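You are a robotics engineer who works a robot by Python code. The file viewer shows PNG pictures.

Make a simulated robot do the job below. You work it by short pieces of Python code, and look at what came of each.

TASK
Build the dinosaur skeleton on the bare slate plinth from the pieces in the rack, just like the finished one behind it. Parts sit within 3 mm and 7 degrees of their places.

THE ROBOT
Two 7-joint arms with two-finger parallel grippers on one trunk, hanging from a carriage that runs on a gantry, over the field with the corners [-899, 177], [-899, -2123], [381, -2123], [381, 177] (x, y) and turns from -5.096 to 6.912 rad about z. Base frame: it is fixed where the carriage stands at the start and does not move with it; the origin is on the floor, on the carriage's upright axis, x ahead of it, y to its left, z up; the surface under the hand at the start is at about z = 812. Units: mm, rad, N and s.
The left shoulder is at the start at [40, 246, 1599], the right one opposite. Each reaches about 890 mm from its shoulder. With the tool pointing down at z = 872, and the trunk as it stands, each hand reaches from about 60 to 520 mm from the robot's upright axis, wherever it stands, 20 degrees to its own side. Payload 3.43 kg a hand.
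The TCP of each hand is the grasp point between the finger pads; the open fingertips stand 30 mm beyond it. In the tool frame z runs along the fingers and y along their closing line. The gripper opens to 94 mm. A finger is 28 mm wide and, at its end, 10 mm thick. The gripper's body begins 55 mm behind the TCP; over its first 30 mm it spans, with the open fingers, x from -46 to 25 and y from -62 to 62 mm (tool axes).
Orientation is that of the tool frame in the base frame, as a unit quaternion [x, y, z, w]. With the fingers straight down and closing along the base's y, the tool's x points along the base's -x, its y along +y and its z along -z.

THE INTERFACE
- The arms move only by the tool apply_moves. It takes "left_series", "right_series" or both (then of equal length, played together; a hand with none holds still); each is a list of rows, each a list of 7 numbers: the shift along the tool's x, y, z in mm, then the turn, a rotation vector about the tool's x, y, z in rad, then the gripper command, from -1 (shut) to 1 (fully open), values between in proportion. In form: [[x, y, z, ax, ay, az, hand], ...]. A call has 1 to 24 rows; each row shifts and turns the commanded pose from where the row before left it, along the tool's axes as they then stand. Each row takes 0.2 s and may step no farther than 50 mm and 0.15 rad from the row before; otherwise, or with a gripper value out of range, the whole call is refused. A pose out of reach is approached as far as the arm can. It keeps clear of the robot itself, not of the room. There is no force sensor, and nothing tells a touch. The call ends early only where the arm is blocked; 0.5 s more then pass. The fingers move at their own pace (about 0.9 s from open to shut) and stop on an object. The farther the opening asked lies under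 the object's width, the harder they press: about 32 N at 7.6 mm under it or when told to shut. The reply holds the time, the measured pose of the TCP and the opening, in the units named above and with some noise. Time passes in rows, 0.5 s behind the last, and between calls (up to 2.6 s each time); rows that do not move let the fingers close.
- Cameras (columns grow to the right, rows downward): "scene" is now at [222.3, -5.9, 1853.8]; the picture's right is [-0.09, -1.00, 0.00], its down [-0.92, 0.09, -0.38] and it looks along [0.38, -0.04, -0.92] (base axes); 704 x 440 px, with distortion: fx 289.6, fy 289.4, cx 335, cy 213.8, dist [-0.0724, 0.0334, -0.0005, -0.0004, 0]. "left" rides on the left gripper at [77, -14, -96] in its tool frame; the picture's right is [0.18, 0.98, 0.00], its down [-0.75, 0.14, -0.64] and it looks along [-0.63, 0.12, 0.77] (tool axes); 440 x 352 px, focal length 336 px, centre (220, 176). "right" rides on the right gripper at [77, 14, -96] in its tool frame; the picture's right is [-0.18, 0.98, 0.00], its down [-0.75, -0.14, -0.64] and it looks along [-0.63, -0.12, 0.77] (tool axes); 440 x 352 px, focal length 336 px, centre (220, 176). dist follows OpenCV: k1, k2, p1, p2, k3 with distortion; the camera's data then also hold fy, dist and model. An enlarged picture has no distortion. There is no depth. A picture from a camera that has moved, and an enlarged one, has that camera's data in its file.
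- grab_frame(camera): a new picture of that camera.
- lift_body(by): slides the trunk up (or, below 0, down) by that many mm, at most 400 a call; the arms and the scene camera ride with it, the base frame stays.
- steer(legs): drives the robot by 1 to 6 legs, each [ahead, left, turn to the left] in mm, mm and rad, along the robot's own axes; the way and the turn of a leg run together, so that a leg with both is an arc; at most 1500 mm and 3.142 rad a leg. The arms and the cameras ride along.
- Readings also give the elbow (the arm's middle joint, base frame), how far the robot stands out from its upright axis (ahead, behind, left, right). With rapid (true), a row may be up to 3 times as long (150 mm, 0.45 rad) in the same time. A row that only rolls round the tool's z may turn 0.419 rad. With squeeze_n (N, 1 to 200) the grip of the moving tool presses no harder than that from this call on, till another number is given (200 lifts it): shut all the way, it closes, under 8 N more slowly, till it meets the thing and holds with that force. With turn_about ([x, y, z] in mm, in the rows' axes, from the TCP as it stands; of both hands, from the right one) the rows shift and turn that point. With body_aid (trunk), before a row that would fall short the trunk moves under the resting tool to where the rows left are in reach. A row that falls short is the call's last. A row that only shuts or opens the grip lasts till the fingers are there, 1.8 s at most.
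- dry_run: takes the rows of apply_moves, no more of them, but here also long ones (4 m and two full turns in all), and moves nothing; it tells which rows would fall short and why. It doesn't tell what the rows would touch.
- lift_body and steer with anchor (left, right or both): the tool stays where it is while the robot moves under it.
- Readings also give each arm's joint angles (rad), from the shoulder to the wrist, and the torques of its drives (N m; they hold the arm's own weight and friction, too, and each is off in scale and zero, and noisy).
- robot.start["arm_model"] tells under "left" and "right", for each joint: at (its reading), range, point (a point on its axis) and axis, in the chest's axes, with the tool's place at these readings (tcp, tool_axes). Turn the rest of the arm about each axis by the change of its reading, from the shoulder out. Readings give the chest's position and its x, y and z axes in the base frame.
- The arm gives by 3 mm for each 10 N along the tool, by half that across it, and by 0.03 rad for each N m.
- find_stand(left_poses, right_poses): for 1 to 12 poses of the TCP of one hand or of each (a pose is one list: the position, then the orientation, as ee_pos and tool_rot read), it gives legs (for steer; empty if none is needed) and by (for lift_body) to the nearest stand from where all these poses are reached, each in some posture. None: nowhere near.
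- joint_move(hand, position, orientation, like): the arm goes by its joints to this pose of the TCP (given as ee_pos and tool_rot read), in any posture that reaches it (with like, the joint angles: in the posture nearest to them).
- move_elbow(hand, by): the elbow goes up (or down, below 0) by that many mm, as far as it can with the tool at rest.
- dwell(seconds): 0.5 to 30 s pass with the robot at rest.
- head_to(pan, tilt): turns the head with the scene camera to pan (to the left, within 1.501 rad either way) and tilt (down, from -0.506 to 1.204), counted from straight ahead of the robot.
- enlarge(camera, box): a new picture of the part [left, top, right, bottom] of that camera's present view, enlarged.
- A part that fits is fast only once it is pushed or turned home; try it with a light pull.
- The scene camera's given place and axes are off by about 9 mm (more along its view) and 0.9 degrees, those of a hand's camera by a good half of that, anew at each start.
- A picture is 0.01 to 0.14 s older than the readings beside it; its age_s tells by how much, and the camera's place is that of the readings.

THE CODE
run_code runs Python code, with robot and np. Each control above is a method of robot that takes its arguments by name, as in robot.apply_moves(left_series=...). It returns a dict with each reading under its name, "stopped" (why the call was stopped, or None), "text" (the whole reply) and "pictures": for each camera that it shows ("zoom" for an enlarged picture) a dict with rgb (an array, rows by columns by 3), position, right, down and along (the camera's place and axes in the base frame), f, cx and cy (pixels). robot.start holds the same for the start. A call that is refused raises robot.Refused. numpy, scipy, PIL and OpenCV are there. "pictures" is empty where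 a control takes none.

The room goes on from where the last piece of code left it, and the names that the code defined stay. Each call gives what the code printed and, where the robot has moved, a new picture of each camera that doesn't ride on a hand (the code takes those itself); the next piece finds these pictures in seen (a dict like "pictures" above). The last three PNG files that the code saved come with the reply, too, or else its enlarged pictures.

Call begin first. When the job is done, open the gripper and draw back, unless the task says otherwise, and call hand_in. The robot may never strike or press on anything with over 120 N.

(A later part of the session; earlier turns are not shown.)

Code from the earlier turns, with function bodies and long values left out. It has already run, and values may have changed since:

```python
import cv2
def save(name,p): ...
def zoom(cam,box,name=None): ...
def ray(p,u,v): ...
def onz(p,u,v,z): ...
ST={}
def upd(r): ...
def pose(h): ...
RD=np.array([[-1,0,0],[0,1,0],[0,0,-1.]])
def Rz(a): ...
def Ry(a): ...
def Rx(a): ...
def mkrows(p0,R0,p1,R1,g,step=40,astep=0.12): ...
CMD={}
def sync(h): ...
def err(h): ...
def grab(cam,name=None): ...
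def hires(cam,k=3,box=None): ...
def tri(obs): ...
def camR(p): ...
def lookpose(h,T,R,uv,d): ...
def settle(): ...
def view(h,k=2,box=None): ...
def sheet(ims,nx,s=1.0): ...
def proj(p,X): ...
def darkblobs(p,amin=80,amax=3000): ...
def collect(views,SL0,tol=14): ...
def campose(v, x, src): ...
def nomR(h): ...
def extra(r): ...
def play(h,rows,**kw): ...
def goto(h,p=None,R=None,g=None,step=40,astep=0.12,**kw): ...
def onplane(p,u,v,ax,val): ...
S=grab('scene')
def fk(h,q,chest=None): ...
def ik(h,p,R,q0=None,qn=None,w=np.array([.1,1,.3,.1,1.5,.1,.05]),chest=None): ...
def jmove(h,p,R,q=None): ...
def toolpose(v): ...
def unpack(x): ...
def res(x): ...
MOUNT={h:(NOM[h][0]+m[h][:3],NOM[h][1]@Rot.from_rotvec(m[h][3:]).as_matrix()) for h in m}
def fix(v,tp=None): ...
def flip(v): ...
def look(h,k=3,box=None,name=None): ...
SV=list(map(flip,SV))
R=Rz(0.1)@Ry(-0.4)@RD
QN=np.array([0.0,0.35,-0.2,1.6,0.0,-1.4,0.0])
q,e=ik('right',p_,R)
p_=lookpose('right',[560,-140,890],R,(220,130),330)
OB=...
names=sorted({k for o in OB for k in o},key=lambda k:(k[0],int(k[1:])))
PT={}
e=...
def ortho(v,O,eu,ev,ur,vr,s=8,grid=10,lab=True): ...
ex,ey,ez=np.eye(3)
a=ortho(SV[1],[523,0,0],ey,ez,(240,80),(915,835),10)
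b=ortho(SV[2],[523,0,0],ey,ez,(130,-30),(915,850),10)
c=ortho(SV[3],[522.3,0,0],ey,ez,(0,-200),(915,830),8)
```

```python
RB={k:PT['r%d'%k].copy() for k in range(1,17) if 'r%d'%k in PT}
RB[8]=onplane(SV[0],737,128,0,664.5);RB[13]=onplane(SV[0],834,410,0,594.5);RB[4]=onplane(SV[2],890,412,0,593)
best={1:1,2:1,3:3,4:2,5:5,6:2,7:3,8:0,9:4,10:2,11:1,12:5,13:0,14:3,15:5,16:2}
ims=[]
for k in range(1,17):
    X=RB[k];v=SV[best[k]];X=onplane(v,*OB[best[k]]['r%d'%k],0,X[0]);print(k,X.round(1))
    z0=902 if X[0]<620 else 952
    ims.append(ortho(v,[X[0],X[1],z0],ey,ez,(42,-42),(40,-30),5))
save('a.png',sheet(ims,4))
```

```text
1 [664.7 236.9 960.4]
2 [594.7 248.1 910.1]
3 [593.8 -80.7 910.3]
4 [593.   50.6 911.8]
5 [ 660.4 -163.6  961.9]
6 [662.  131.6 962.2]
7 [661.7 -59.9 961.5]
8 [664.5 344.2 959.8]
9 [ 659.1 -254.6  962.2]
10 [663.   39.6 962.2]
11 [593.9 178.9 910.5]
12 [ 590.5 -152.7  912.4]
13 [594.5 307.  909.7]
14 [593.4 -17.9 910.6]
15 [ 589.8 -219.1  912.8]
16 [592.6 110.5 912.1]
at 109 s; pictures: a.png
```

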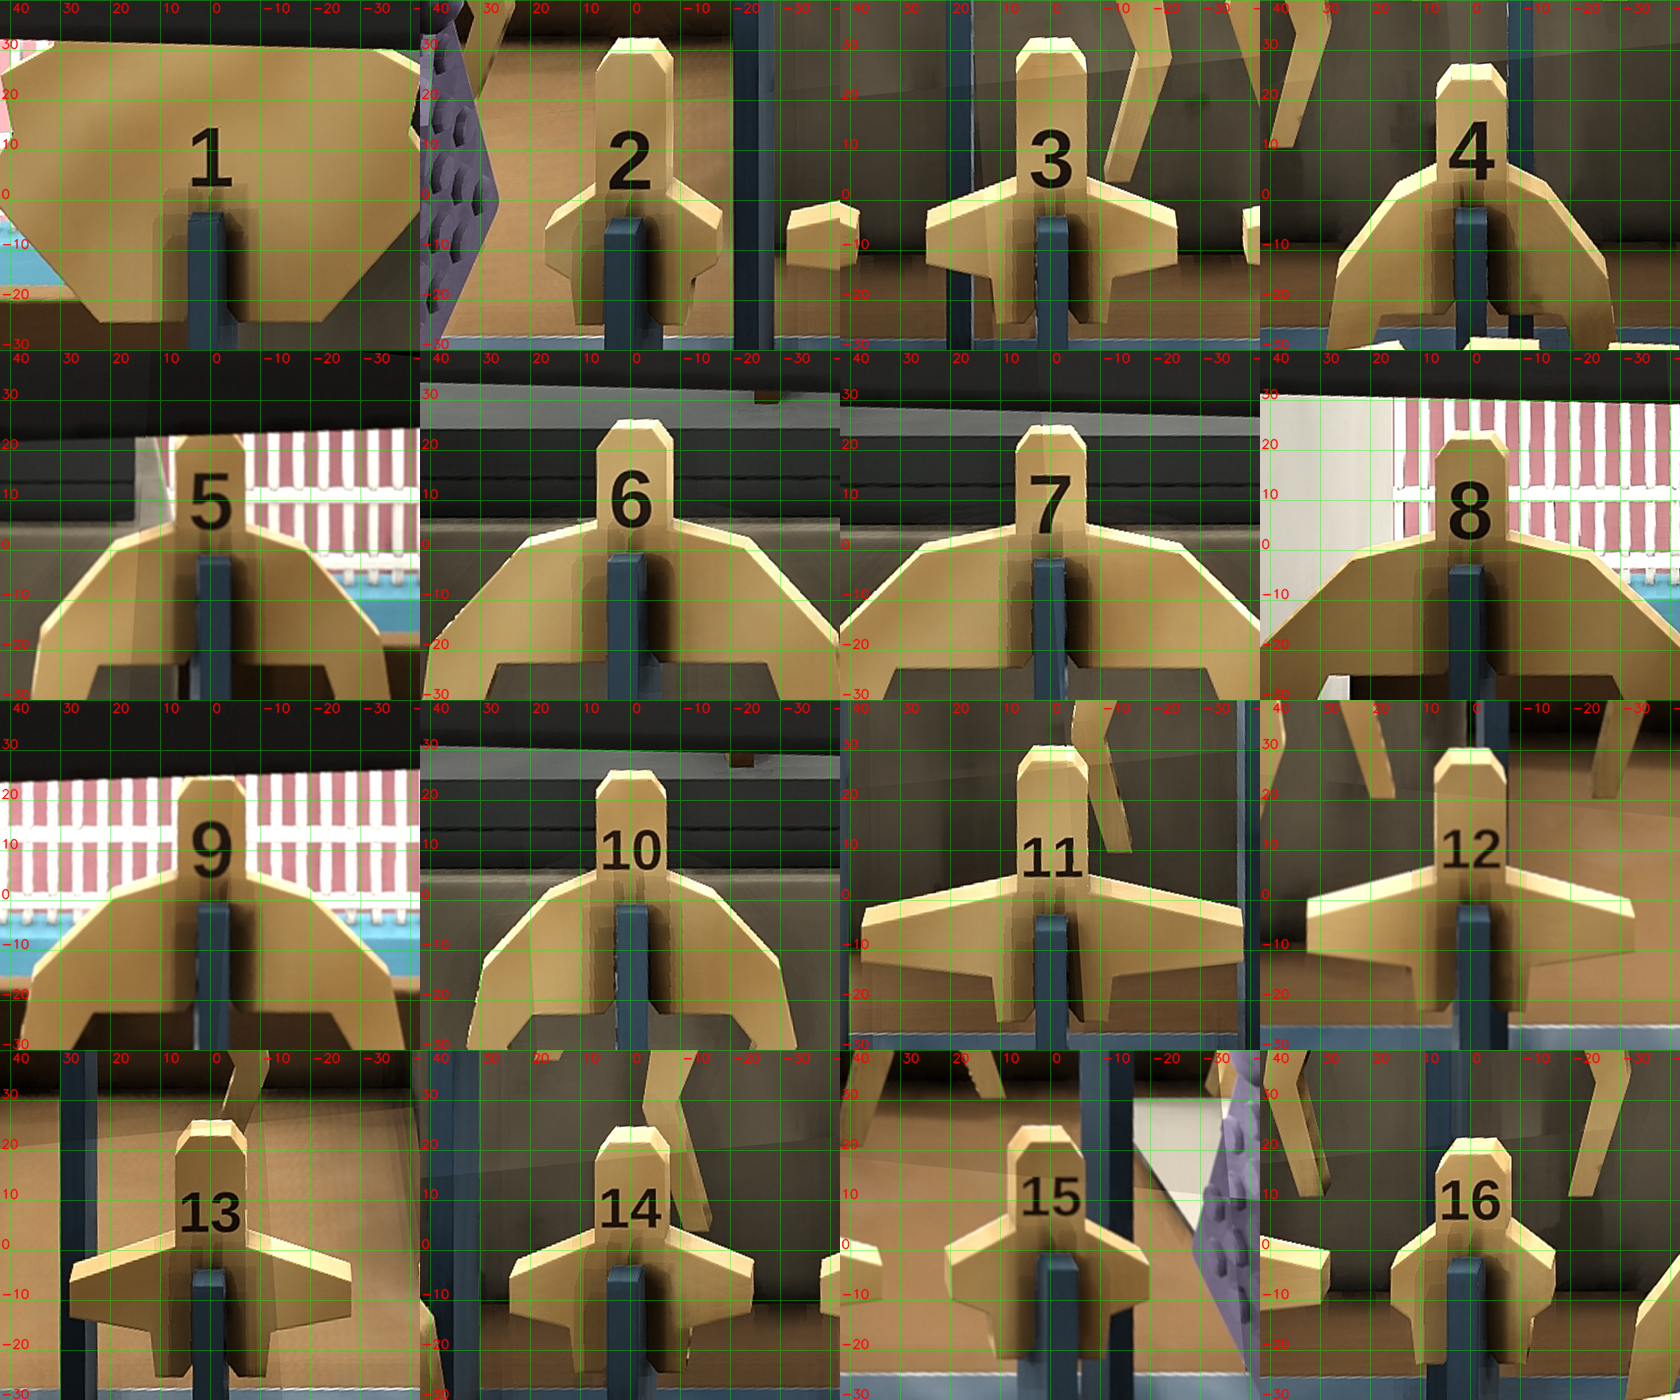

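```python
print('post base 2',tri([(SV[0],(1011,744)),(SV[1],(588,705))]))
print('spine post base',tri([(SV[0],(1312,986)),(SV[1],(802,937)),(SV[2],(301,881))]))
print('rack corner top/bottom',tri([(SV[4],(1161,921)),(SV[5],(1616,869))]),tri([(SV[4],(1160,954)),(SV[5],(1611,901))]))
print('skull eye',tri([(SV[0],(731,757)),(SV[1],(196,707))]),'horn',tri([(SV[0],(667,618)),(SV[1],(102,567))]),tri([(SV[0],(683,568)),(SV[1],(149,519))]))
print('skull back-bottom',tri([(SV[0],(878,829)),(SV[1],(355,780))]))
print('Lleg top near',tri([(SV[0],(527,366)),(SV[1],(34,324))]))
print('Rleg toe',tri([(SV[4],(1047,809)),(SV[5],(1465,762))]),'heel',tri([(SV[4],(1004,632)),(SV[5],(1359,593))]))
for z in (808,812):print('wall',onz(SV[0],292,1056,z),onz(SV[0],657,310,z),onz(SV[0],497,640,z))
print('rack FL',onz(SV[0],384,925,820))
print('L leg toe',onz(SV[0],505,779,820),onz(SV[0],525,780,820),'far inner',onz(SV[0],561,646,820),onz(SV[0],581,647,820))
print('R leg toe',onz(SV[4],1047,809,820),onz(SV[4],1072,807,820),'far inner',onz(SV[4],1004,632,820),onz(SV[4],1024,631,820))
```

```text
post base 2 (array([584.305 , 250.605 , 812.5048]), [0.1, 0.1])
spine post base (array([513.6443, 181.4447, 812.6791]), [0.22, 0.21, 0.36])
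rack corner top/bottom (array([ 504.637 , -303.6232,  813.0381]), [0.15, 0.15]) (array([ 502.8746, -303.1838,  804.0595]), [0.29, 0.29])
skull eye (array([516.4529, 320.2985, 863.7853]), [0.17, 0.17]) horn (array([516.6514, 334.5188, 900.576 ]), [0.13, 0.13]) (array([535.1089, 334.6976, 900.152 ]), [0.27, 0.27])
skull back-bottom (array([516.8526, 286.3464, 845.8191]), [0.1, 0.1])
Lleg top near (array([574.6516, 380.2725, 925.5904]), [0.11, 0.11])
Rleg toe (array([ 539.4602, -283.0737,  815.8826]), [0.12, 0.12]) heel (array([ 609.674 , -283.1318,  816.2316]), [0.1, 0.1])
wall [473.7815 407.1313 808.    ] [850.8088 408.0139 808.    ] [612.6185 407.0241 808.    ]
wall [471.1406 405.3902 812.    ] [842.6567 406.2599 812.    ] [607.9481 405.2846 812.    ]
rack FL [498.8896 395.8751 820.    ]
L leg toe [545.6791 382.832  820.    ] [546.0003 377.7269 820.    ] far inner [598.6458 382.8961 820.    ] [599.0386 377.0954 820.    ]
R leg toe [ 535.4612 -282.3671  820.    ] [ 535.2473 -288.7136  820.    ] far inner [ 605.0109 -282.4833  820.    ] [ 604.5474 -288.4317  820.    ]
at 109 s; pictures: none, as the robot has not moved
```

```python
goto('right',[430,-200,1060])
goto('left',[470,200,1040])
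R=Rz(1.57+0.1)@Ry(-0.7)@RD
p_=lookpose('right',[480,200,1110],R,(220,130),480);print(p_,p_+R@MOUNT['right'][0])
q,e=ik('right',p_,R);print(q,e,fk('right',q)[2][3])
```

```text
[ 480.5029 -134.1337 1234.5666] [ 472.4348 -257.0919 1261.0112]
[-0.4024 -0.3514 -0.055   2.3782  0.6182 -1.9571 -2.2836] 52.71519948811012 [ 128.1651 -109.0124 1294.2569]
at 111 s; pictures: scene
```

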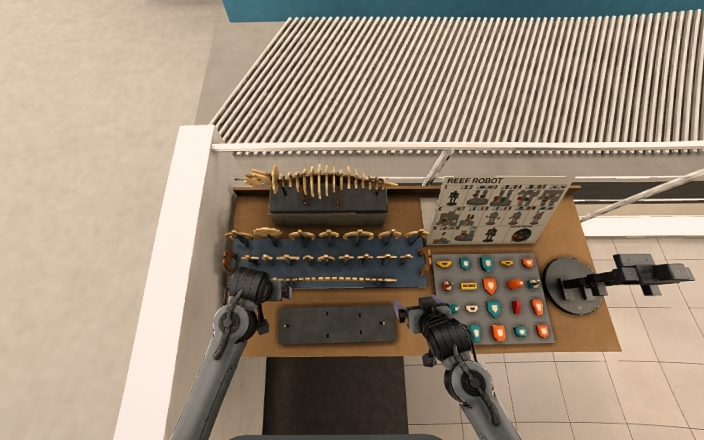

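```python
def ikm(h,p,R,n=6,**kw):
    best=None;rs=np.random.RandomState(0)
    for i in range(n):
        q0=QN+ (rs.randn(7)*[.3,.4,.5,.3,.7,.4,1.5] if i else 0)
        q,e=ik(h,p,R,q0=q0,**kw);c=e*10+np.linalg.norm((q-QN)*[.1,1,.3,.1,1.5,.1,.05])
        if best is None or c<best[0]: best=(c,q,e)
    return best[1],best[2]
for ty in(-0.8,-0.95):
  R=Rz(1.57+0.1)@Ry(ty)@RD
  p_=lookpose('right',[480,200,1080],R,(220,130),420);print(p_,p_+R@MOUNT['right'][0])
  q,e=ikm('right',p_,R);print(q,e,fk('right',q)[2][3])
```

```text
[ 481.6754  -86.2518 1157.8768] [ 473.8087 -211.2327 1172.054 ]
[ 1.5255  0.811  -2.5156  2.0727 -0.0345  0.0745  0.8394] 0.0021450987407602277 [ 468.8908 -460.28   1562.102 ]
[ 482.5111  -94.6477 1114.4109] [ 474.7167 -220.3559 1109.9603]
[ 1.2446  0.8769 -2.3339  1.8794 -0.0006  0.276   0.6838] 0.0019877948463006964 [ 438.4375 -473.2694 1503.1022]
at 111 s; pictures: none, as the robot has not moved
```

```python
r=jmove('right',p_,R,q)
G1=look('right',3,[0,0,440,235],'a.png');tpG1=pose('left')
goto('left',None,Rz(-np.pi/2)@RD);print(ST['left_joint angles'])
G2=look('right',3,[0,0,440,235],'b.png');tpG2=pose('left')
```

```text
(array([0.09, 0.15, 0.39]), array([ 0.0021, -0.0029, -0.0037])) [1.222, 0.892, -2.297, 1.878, -0.026, 0.278, 0.668]
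[-0.354, 0.056, -0.086, 1.906, -0.703, -1.539, -0.766]
at 120 s; pictures: scene, a.png, b.png
```

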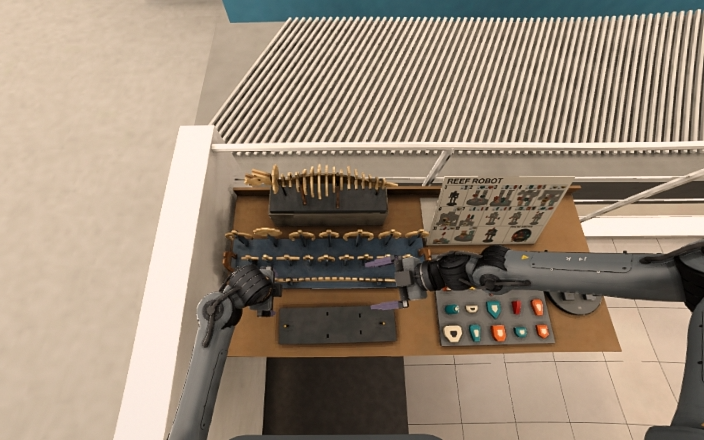

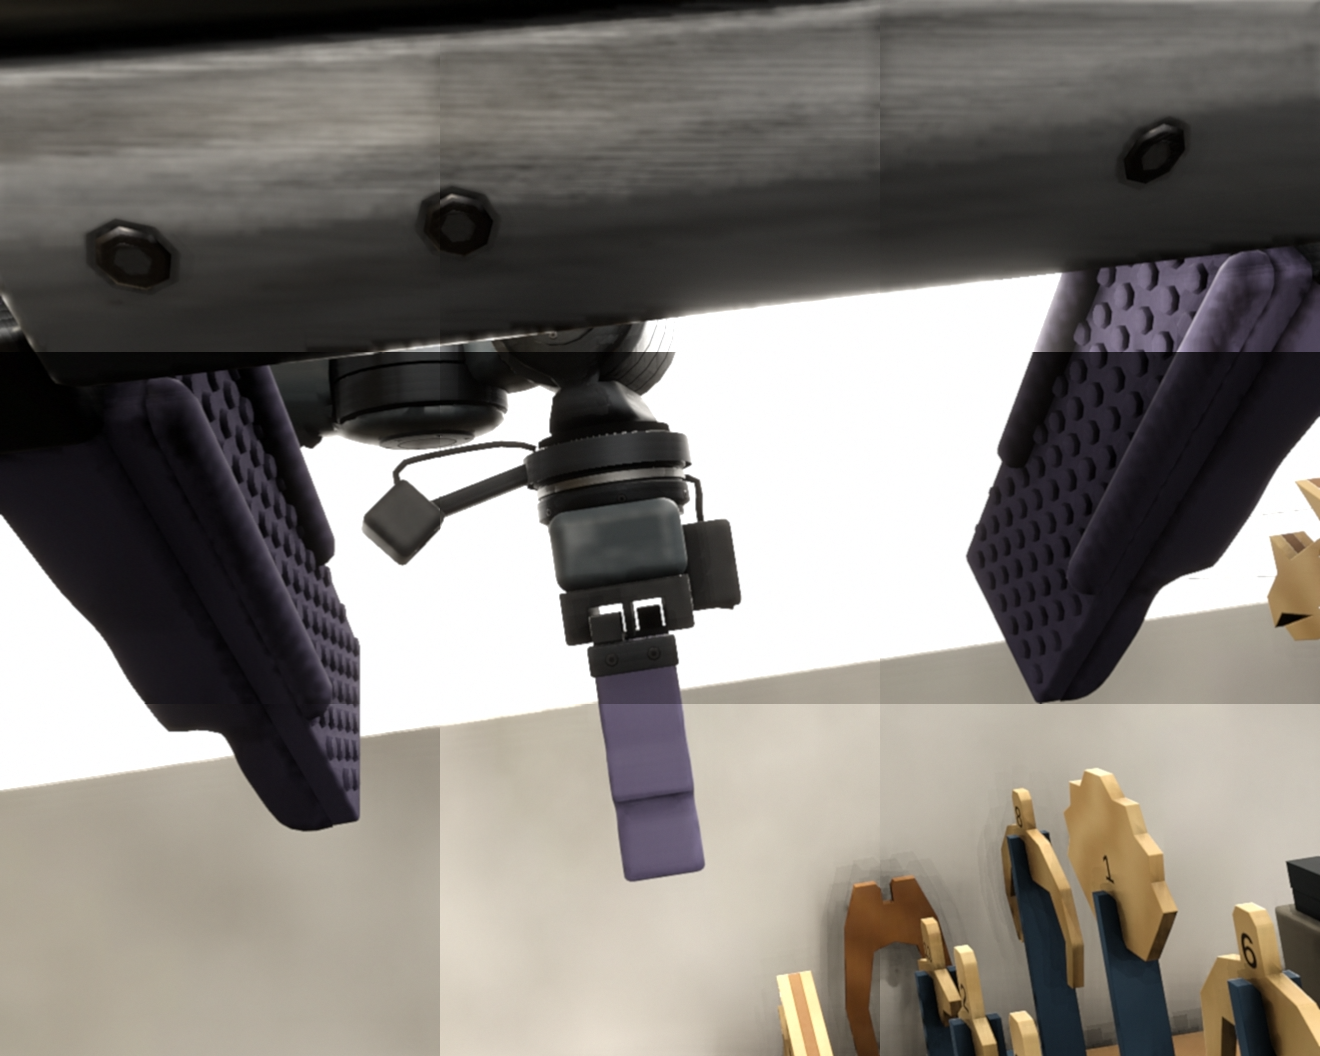

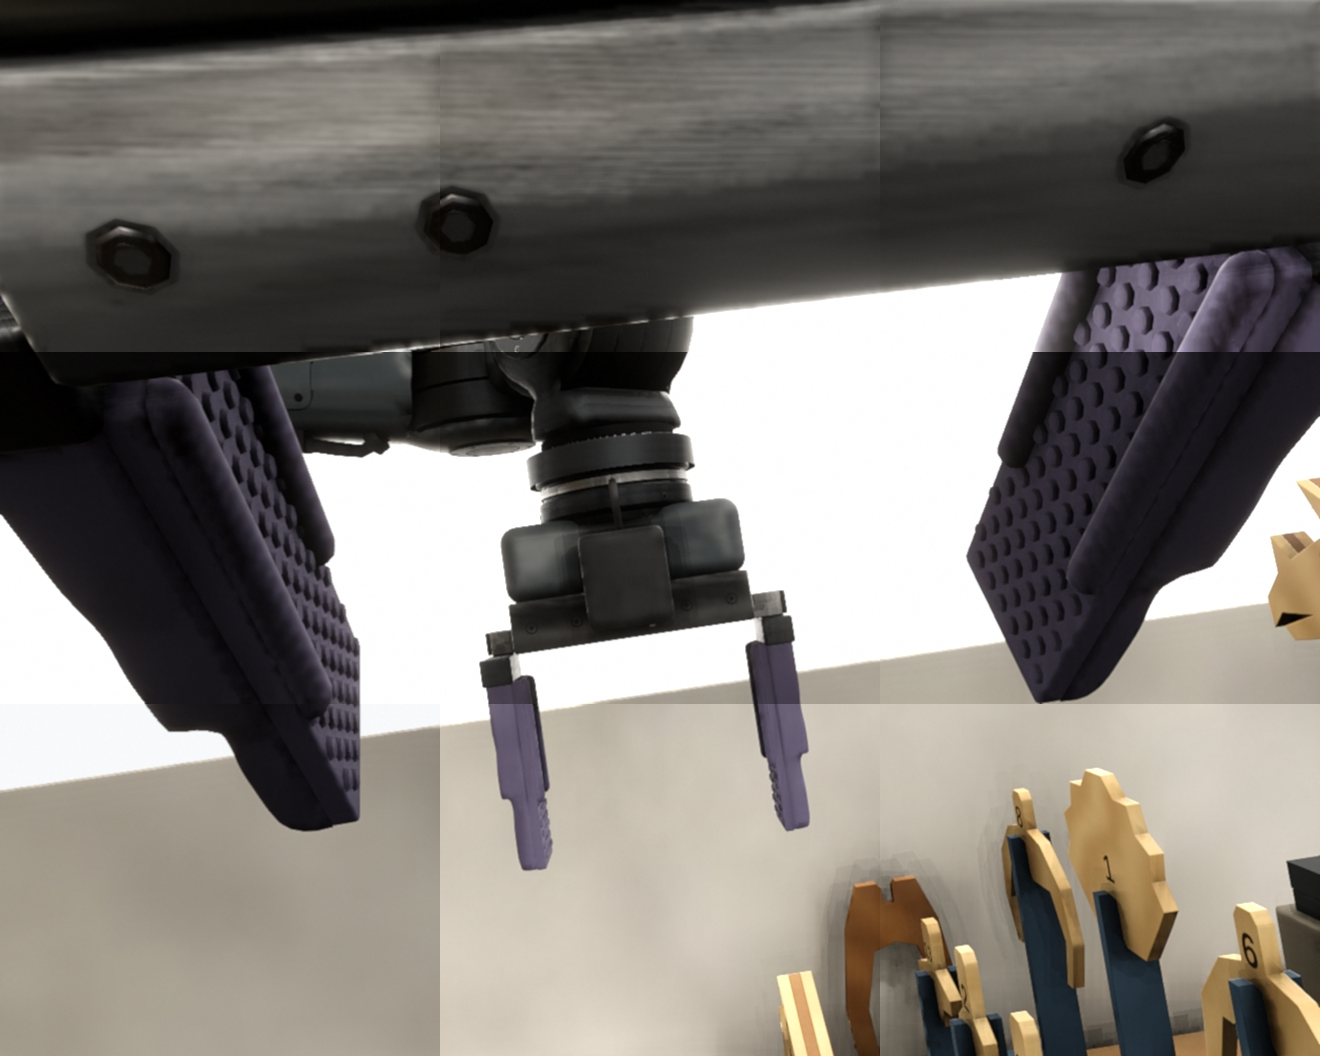

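```python
p,R=tpG1;a=ortho(G1,p,R[:,0],R[:,2],(110,-70),(-180,50),4)
p,R=tpG2;b=ortho(G2,p,R[:,1],R[:,2],(-90,90),(-180,50),4)
save('a.png',sheet([a,b],2))
print('wall top',onplane(G1,0,790,1,409),onplane(G1,1260,602,1,409))
z=look('right',6,[40,25,180,130])
c=ortho(z,[0,380,0],ex,ez,(520,650),(940,800),7);save('b.png',c);save('c.png',z)
```

```text
wall top [  70.9702  409.     1052.2074] [ 857.1537  409.     1052.3492]
at 120 s; pictures: scene, a.png, b.png, c.png
```

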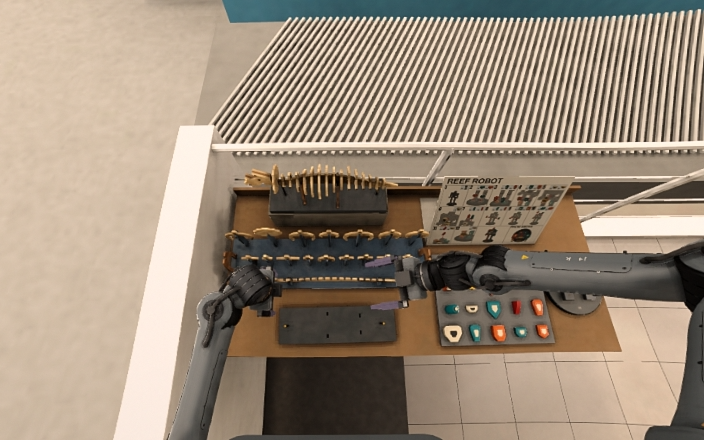

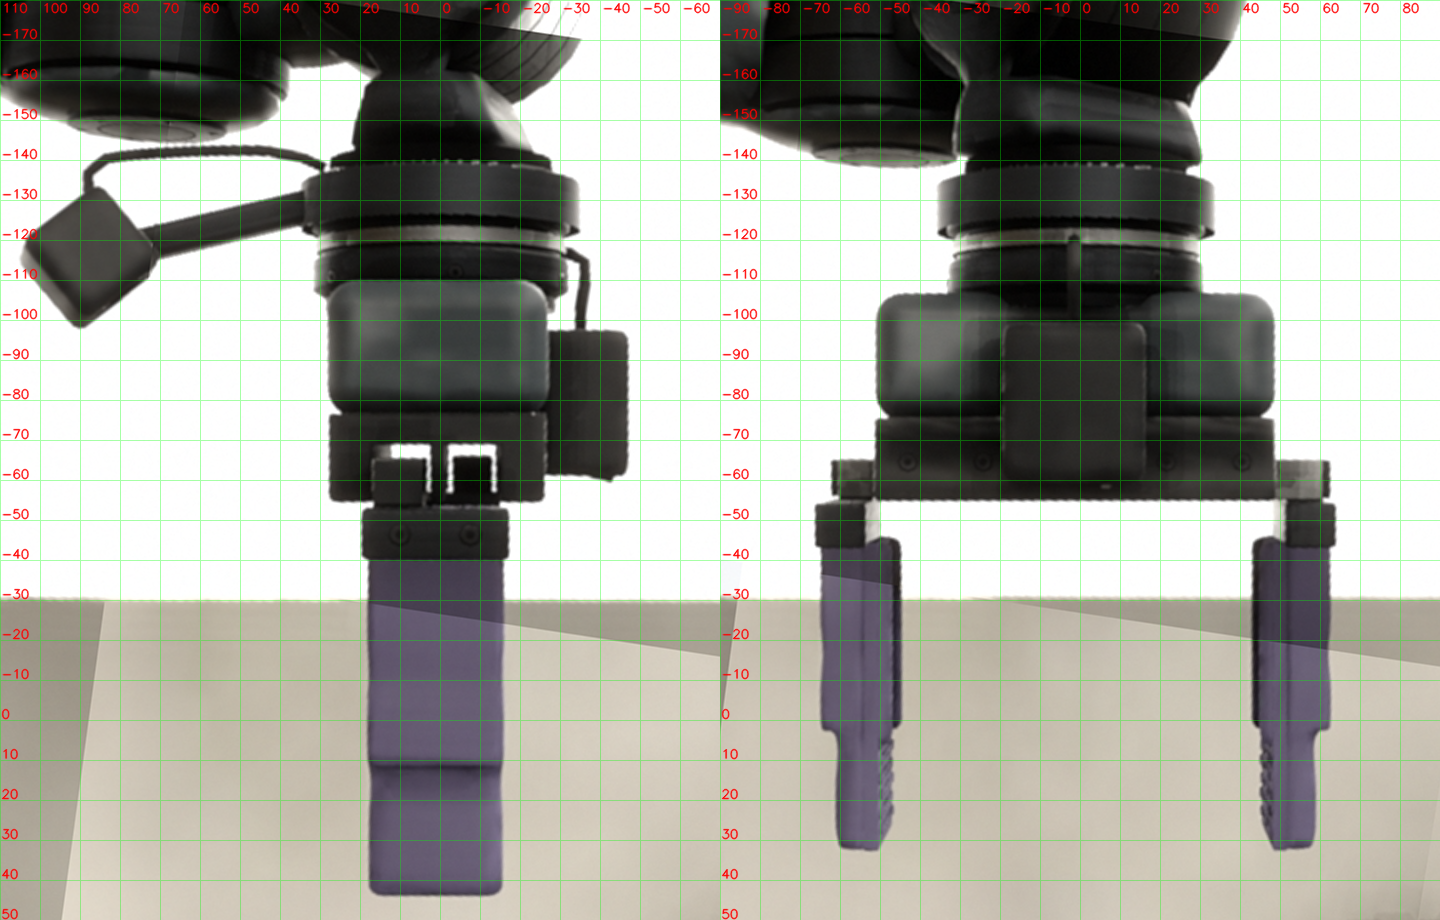

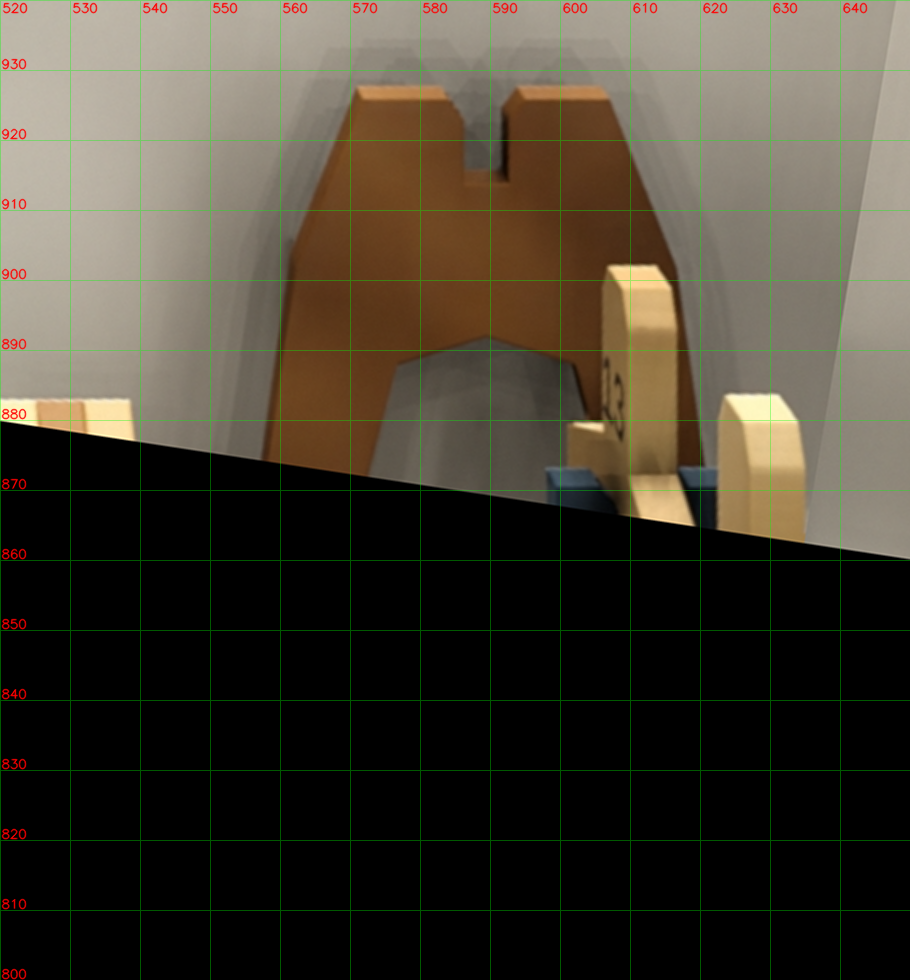

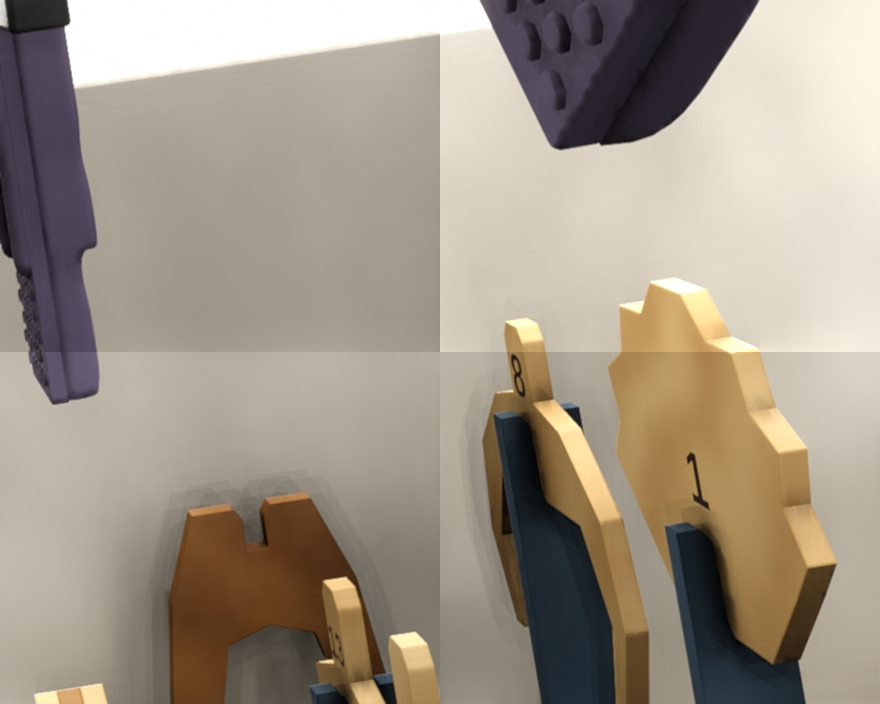

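```python
def gw(w): return w/47.0-1
def toolview(v):
    w=dict(v);c,Rc=MOUNT[v['cam']];s=-1 if v.get('flipped') else 1
    w['position']=c;w['right']=s*Rc[:,0];w['down']=s*Rc[:,1];w['along']=Rc[:,2];return w
goto('left',[470,200,1040],RD,g=gw(30));goto('right',g=gw(30))
ims=[]
for h in('left','right'):
    v=look(h,4,[110,0,330,264]);t=toolview(v);w=ST[h+'_width'];print(w)
    ims.append(ortho(t,[14,0,0],ey,ez,(35,-35),(-15,40),10,5))
    sg=-1 if h=='right' else 1
    ims.append(ortho(t,[0,sg*w/2,0],ex,ez,(35,-35),(-15,40),10,5))
save('a.png',sheet(ims,2))
```

```text
29.7
29.7
at 125 s; pictures: scene, a.png
```

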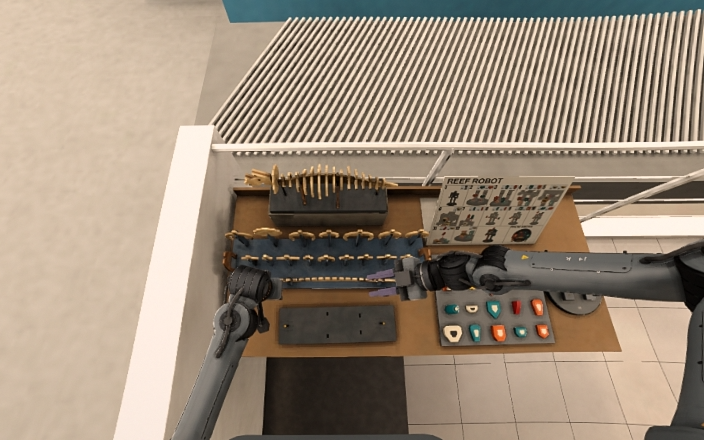

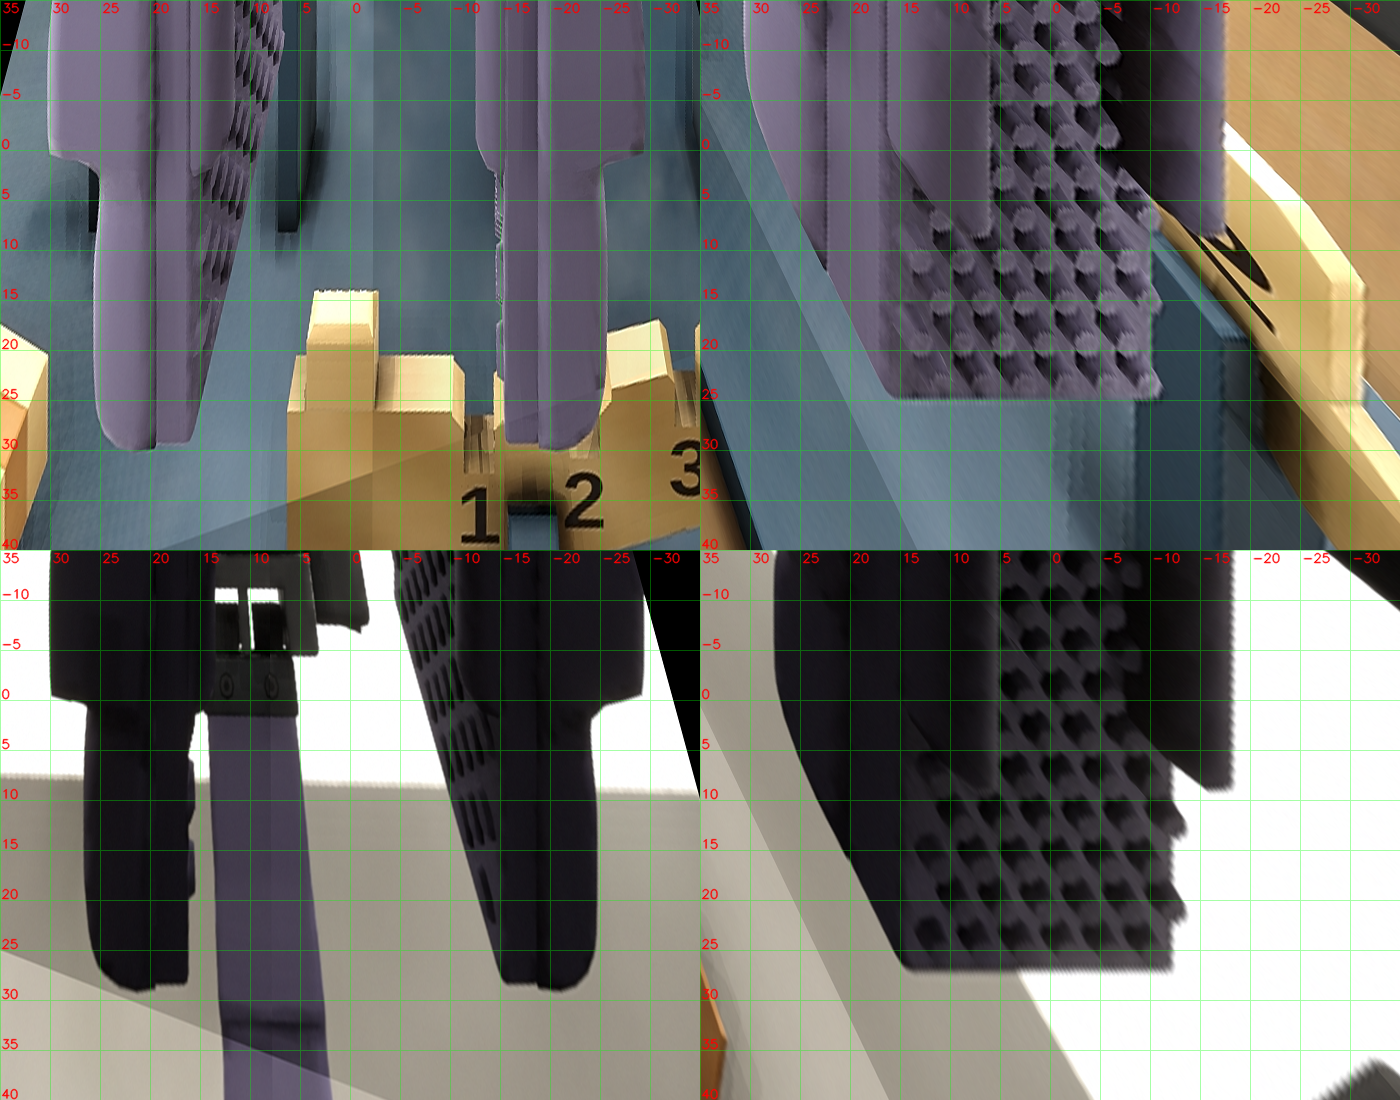

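```python
goto('left',[470,200,1070],RD,g=1)
goto('right',g=1)
R=Rz(1.3)@Ry(-0.25)@RD
p_=lookpose('right',[580,-286,865],R,(220,125),290);print(p_,p_+R@MOUNT['right'][0])
q,e=ikm('right',p_+[0,0,60],R);print(q,e,fk('right',q)[2][3])
Sx=grab('scene');print('toy',tri([(S,(650,208)),(Sx,(692,272))]),tri([(S,(588,203)),(Sx,(618,259))]),'sheet',tri([(S,(433,128)),(Sx,(445,176))]),tri([(S,(424,200)),(Sx,(430,247))]))
```

```text
[ 538.8306 -384.8695  993.5887] [ 493.1589 -473.8458 1070.2727]
[ 0.0782 -0.2244  0.796   1.6842  0.0348 -1.7027 -2.1199] 0.0031142093838123094 [ 271.6459 -173.6943 1266.4118]
toy (array([ 525.7446, -909.3865, 1112.8191]), [2.16, 2.16]) (array([ 573.9277, -809.1009, 1040.409 ]), [3.79, 3.79]) sheet (array([ 842.2505, -330.3638, 1054.8993]), [2.92, 2.92]) (array([ 667.0584, -331.3996,  847.2847]), [8.99, 8.99])
at 128 s; pictures: scene
```

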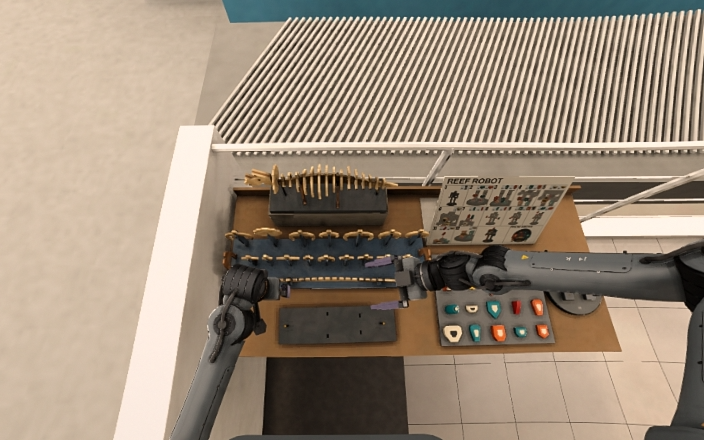

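```python
WQ=np.array([.1,1.5,.3,.1,.8,.1,.05])
def ikm(h,p,R,n=6,qn=None,w=None):
    best=None;rs=np.random.RandomState(0);qn=QN if qn is None else np.array(qn);w=WQ if w is None else w
    for i in range(n):
        q0=qn+ (rs.randn(7)*[.3,.4,.5,.3,.7,.4,1.5] if i else 0)
        q,e=ik(h,np.array(p,float),R,q0=q0,qn=qn,w=w);c=e*10+np.linalg.norm((q-qn)*w)
        if best is None or c<best[0]: best=(c,q,e)
    return best[1],best[2]
def jm(h,p,R,**kw):
    q,e=ikm(h,p,R,**kw);print('ik',q.round(2),round(e,2),'elbow',fk(h,q)[2][3].round(0))
    assert e<1
    return jmove(h,p,R,q)
r=jm('right',p_+[0,-0,70],R)
goto('right',p_,R)
LR1=look('right',4,[110,0,330,264],'a.png')
save('b.png',ortho(LR1,[0,-289,0],ex,ez,(520,640),(940,800),7))
```

```text
ik [ 0.05 -0.19  0.69  1.7   0.32 -1.73 -2.31] 0.01 elbow [ 265. -184. 1264.]
(array([-0.13, -0.23,  0.81]), array([-0.0023,  0.0017, -0.002 ])) [0.058, -0.192, 0.712, 1.707, 0.253, -1.733, -2.253]
at 135 s; pictures: scene, a.png, b.png
```

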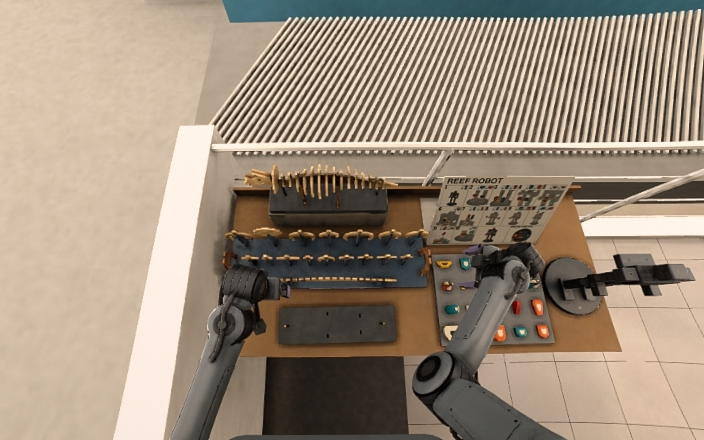

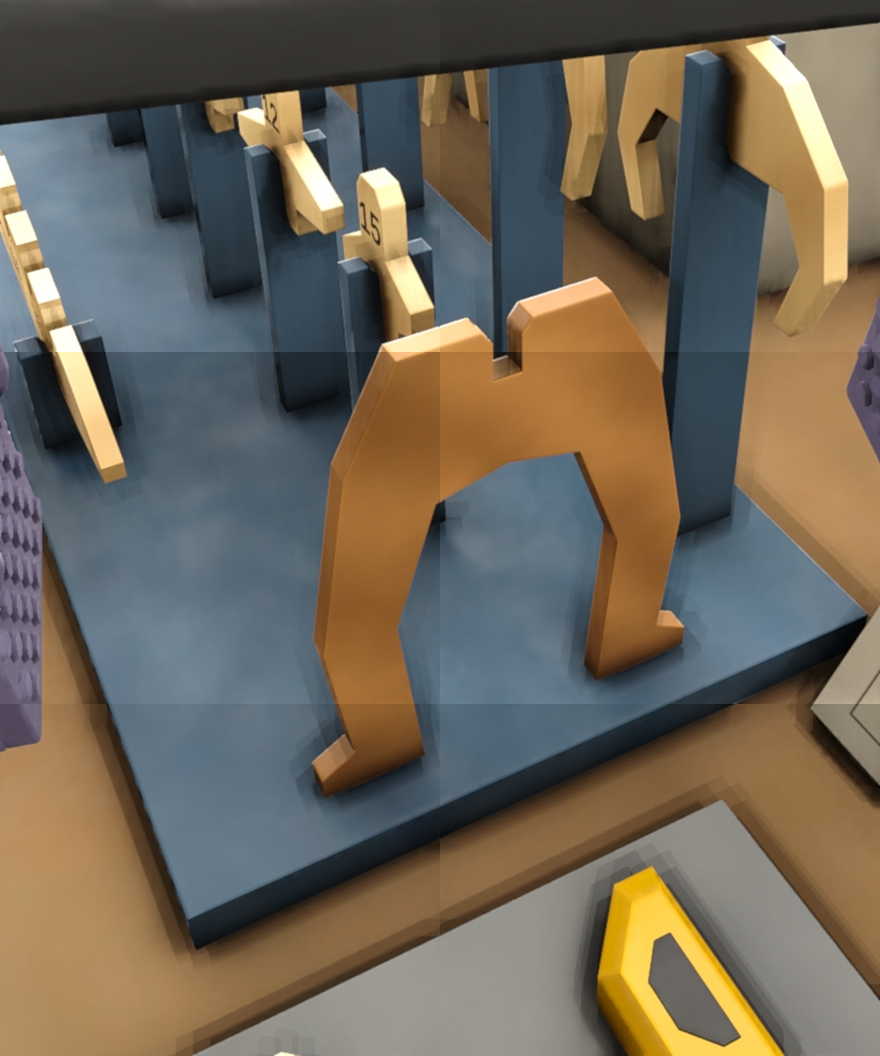

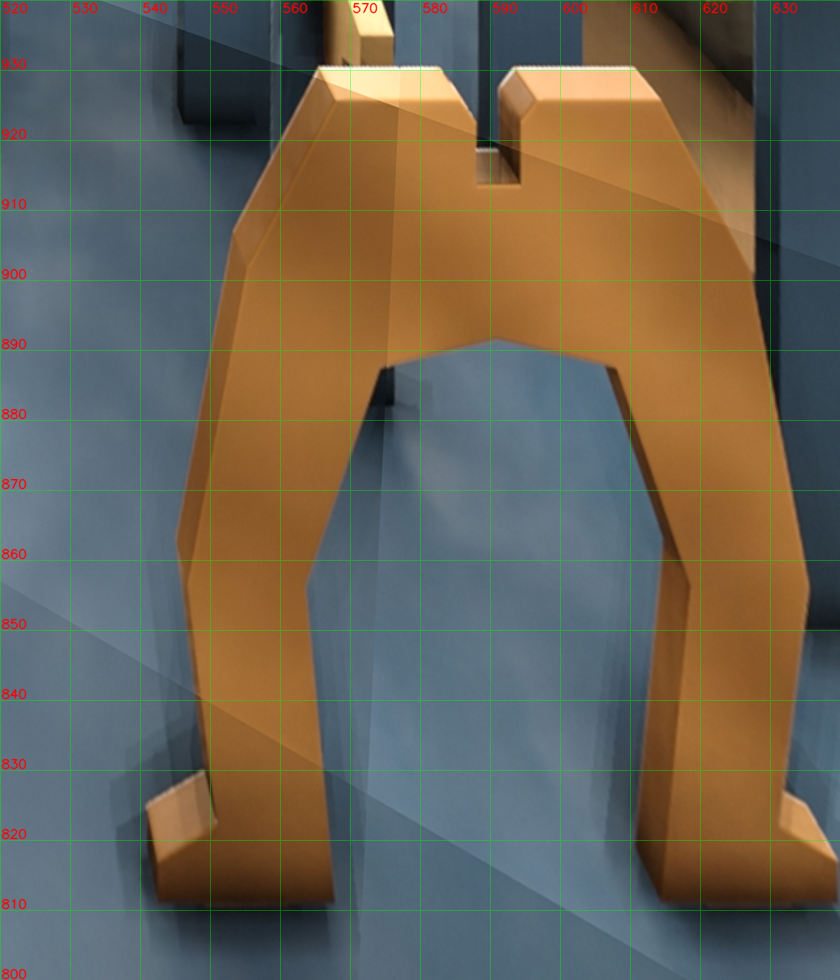

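```python
print(tri([(SV[4],(1072,807)),(LR1,(326,797))]),tri([(SV[4],(1051,378)),(LR1,(396,364))]))
goto('right',[540,-330,1040],Rz(0.6)@RD)
r=jm('right',[591,-286.5,1020],RD)
goto('right',[591,-286.5,975],RD,g=gw(40))
def patch(h,X,k=6):
    # enlarged view centred on world point X
    v0=fix({**grab(h),'cam':h,'tcp':pose(h)});u=proj(v0,X)[0];w,hh=440/k,352/k
    x0=float(np.clip(u[0]-w/2,0,440-w));y0=float(np.clip(u[1]-hh/2,0,352-hh))
    return [x0,y0,x0+w,y0+hh]
box=patch('right',[575,-286.5,915]);print(box)
def gray(p): return cv2.cvtColor(p['rgb'],cv2.COLOR_RGB2GRAY).astype(np.float32)
settle();v0=look('right',6,box);save('a.png',v0)
```

```text
(array([ 542.4706, -290.0705,  812.4861]), [0.2, 0.2]) (array([ 567.5605, -290.1593,  926.207 ]), [0.15, 0.15])
ik [-0.05 -0.01  0.17  1.58 -0.04 -1.52 -0.13] 0.0 elbow [ 236. -230. 1258.]
(array([1.3, 0.1, 0.7]), array([ 0.004, -0.002,  0.002])) [-0.047, -0.017, 0.145, 1.571, 0.141, -1.52, -0.288]
[165.0058409398829, 36.99125258420072, 238.3391742732162, 95.6579192508674]
at 141 s; pictures: scene, a.png
```

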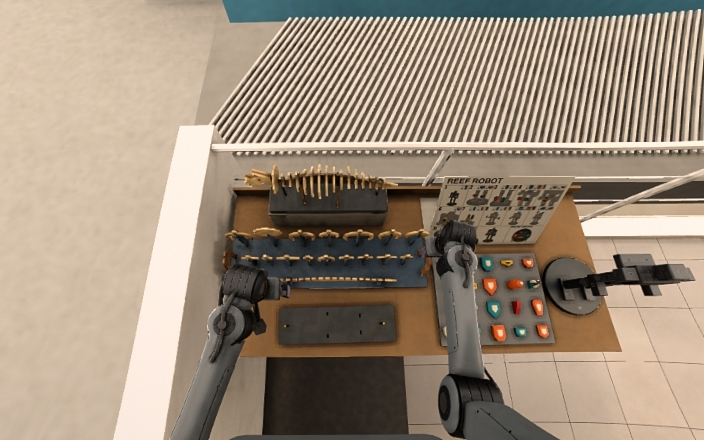

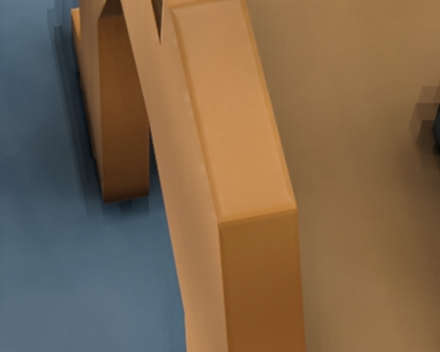

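```python
def track(ref,pt,im,r=35,sr=90):
    a=gray(ref);b=gray(im);a=a-cv2.GaussianBlur(a,(0,0),8);b=b-cv2.GaussianBlur(b,(0,0),8)
    x,y=int(pt[0]),int(pt[1]);t=a[y-r:y+r,x-r:x+r]
    x0,y0=max(0,x-r-sr),max(0,y-r-sr);s=cv2.matchTemplate(b[y0:y+r+sr,x0:x+r+sr],t,cv2.TM_CCOEFF_NORMED)
    _,mx,_,(i,j)=cv2.minMaxLoc(s);return (pt[0]+x0+i+r-x,pt[1]+y0+j+r-y),mx
base=CMD['right'][0].copy();X0=onz(v0,257,214,901)
def fkl(h): return fk(h,ST[h+'_joint angles'],([182,19,1598.6],np.eye(3)))[0]
f0=fkl('right');t0=pose('right')[0]
for d in [(0,0),(0,.5),(0,1),(0,1.5),(0,2),(0,1.5),(0,1),(0,.5),(0,0),(.5,0),(1,0),(1.5,0),(2,0),(1,0),(0,0),(0,0)]:
    goto('right',base+[d[0],d[1],0]);v=look('right',6,box);uv,mx=track(v0,(257,214),v)
    act=X0-onz(v0,*uv,901)
    print(d,'img',act[:2].round(2),'tcp',(pose('right')[0]-t0).round(2),'fk',(fkl('right')-f0).round(2),'fused',(v['tool'][0]-v0['tool'][0]).round(2),'X',(onz(v,*uv,901)-X0)[:2].round(2))
```

```text
(0, 0) img [ 0.09 -0.02] tcp [ 0.1 -0.1  0. ] fk [0. 0. 0.] fused [ 0.05 -0.05  0.  ] X [-0.04 -0.04]
(0, 0.5) img [ 0.09 -0.02] tcp [ 0.1 -0.1  0. ] fk [0. 0. 0.] fused [ 0.05 -0.05  0.  ] X [-0.04 -0.04]
(0, 1) img [ 0.09 -0.02] tcp [ 0.1 -0.1  0. ] fk [0. 0. 0.] fused [ 0.05 -0.05  0.  ] X [-0.04 -0.04]
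(0, 1.5) img [-0.38  1.34] tcp [-0.4  1.  -1.7] fk [ 1.17  1.52 -0.62] fused [ 0.18  0.7  -0.77] X [ 0.24 -0.53]
(0, 2) img [-0.38  1.34] tcp [-0.4  1.  -1.7] fk [-0.08  1.52 -1.36] fused [ 0.13  0.71 -0.77] X [ 0.19 -0.53]
(0, 1.5) img [-0.07  1.08] tcp [ 0.5  1.3 -0.4] fk [0.31 1.52 0.04] fused [0.63 1.08 0.08] X [ 0.69 -0.05]
(0, 1) img [-0.46  1.36] tcp [-0.5  2.1 -1.9] fk [-0.23  0.76 -1.38] fused [ 0.23  1.66 -1.41] X [0.08 0.52]
(0, 0.5) img [ 1.15 -0.01] tcp [-0.1 -0.5 -1.2] fk [ 0.79 -0.9  -0.17] fused [ 0.68 -0.43 -0.76] X [-0.84 -0.33]
(0, 0) img [ 1.15 -0.01] tcp [-0.1 -0.5 -1.2] fk [ 0.79 -0.9  -0.17] fused [ 0.68 -0.48 -0.76] X [-0.84 -0.38]
(0.5, 0) img [ 1.12 -1.15] tcp [ 0.5 -2.5 -1.3] fk [ 0.63 -1.66 -0.19] fused [ 1.18 -2.   -1.26] X [-0.4  -0.68]
(1, 0) img [ 1.1  -1.23] tcp [ 0.5 -2.5 -1.3] fk [ 0.63 -1.66 -0.19] fused [ 1.18 -2.   -1.26] X [-0.39 -0.6 ]
(1.5, 0) img [ 2.24 -1.23] tcp [ 2.1 -0.9 -0.9] fk [ 2.66 -1.6   0.24] fused [ 1.97 -1.08 -1.07] X [-0.76  0.27]
(2, 0) img [ 3.46 -1.25] tcp [ 4.1 -1.5  0.8] fk [ 3.41 -1.37 -0.05] fused [ 4.22 -1.19 -0.22] X [0.66 0.14]
(1, 0) img [ 2.24 -1.23] tcp [ 2.6 -2.4 -0.7] fk [ 2.66 -1.6   0.24] fused [ 1.91 -1.8  -0.09] X [-0.44 -0.54]
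(0, 0) img [ 0.51 -0.12] tcp [ 0.8  0.2 -0.6] fk [ 0.72 -1.01  0.16] fused [ 0.73  0.79 -0.57] X [-0.01  1.04]
(0, 0) img [ 0.58 -0.23] tcp [ 0.9  0.2 -0.5] fk [ 0.72 -1.01  0.16] fused [ 0.83  0.74 -0.52] X [0.04 1.08]
at 156 s; pictures: scene, 485_zoom.png, 488_zoom.png, 491_zoom.png
```

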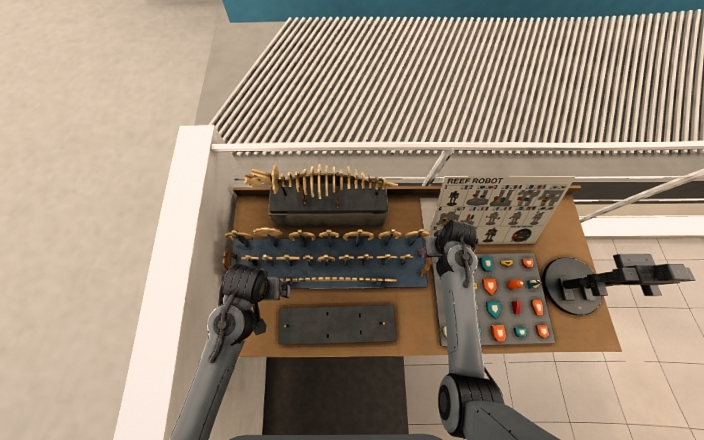

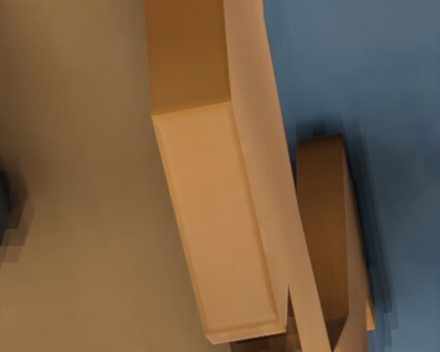

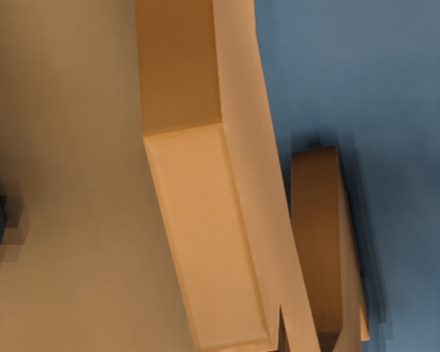

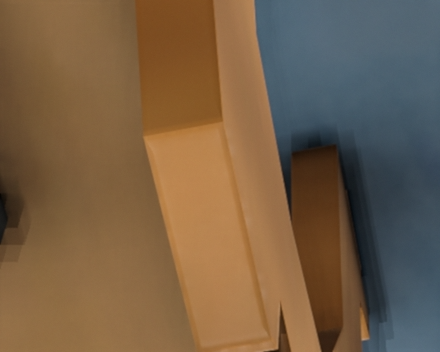

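```python
goto('right',[591,-287,934],RD,g=gw(30),step=15);settle();print(err('right'))
v=look('right',4,[110,0,330,176],'a.png')
```

```text
(array([-0.1,  0.8,  0.2]), array([0.004, 0.   , 0.004]))
at 158 s; pictures: scene, a.png
```

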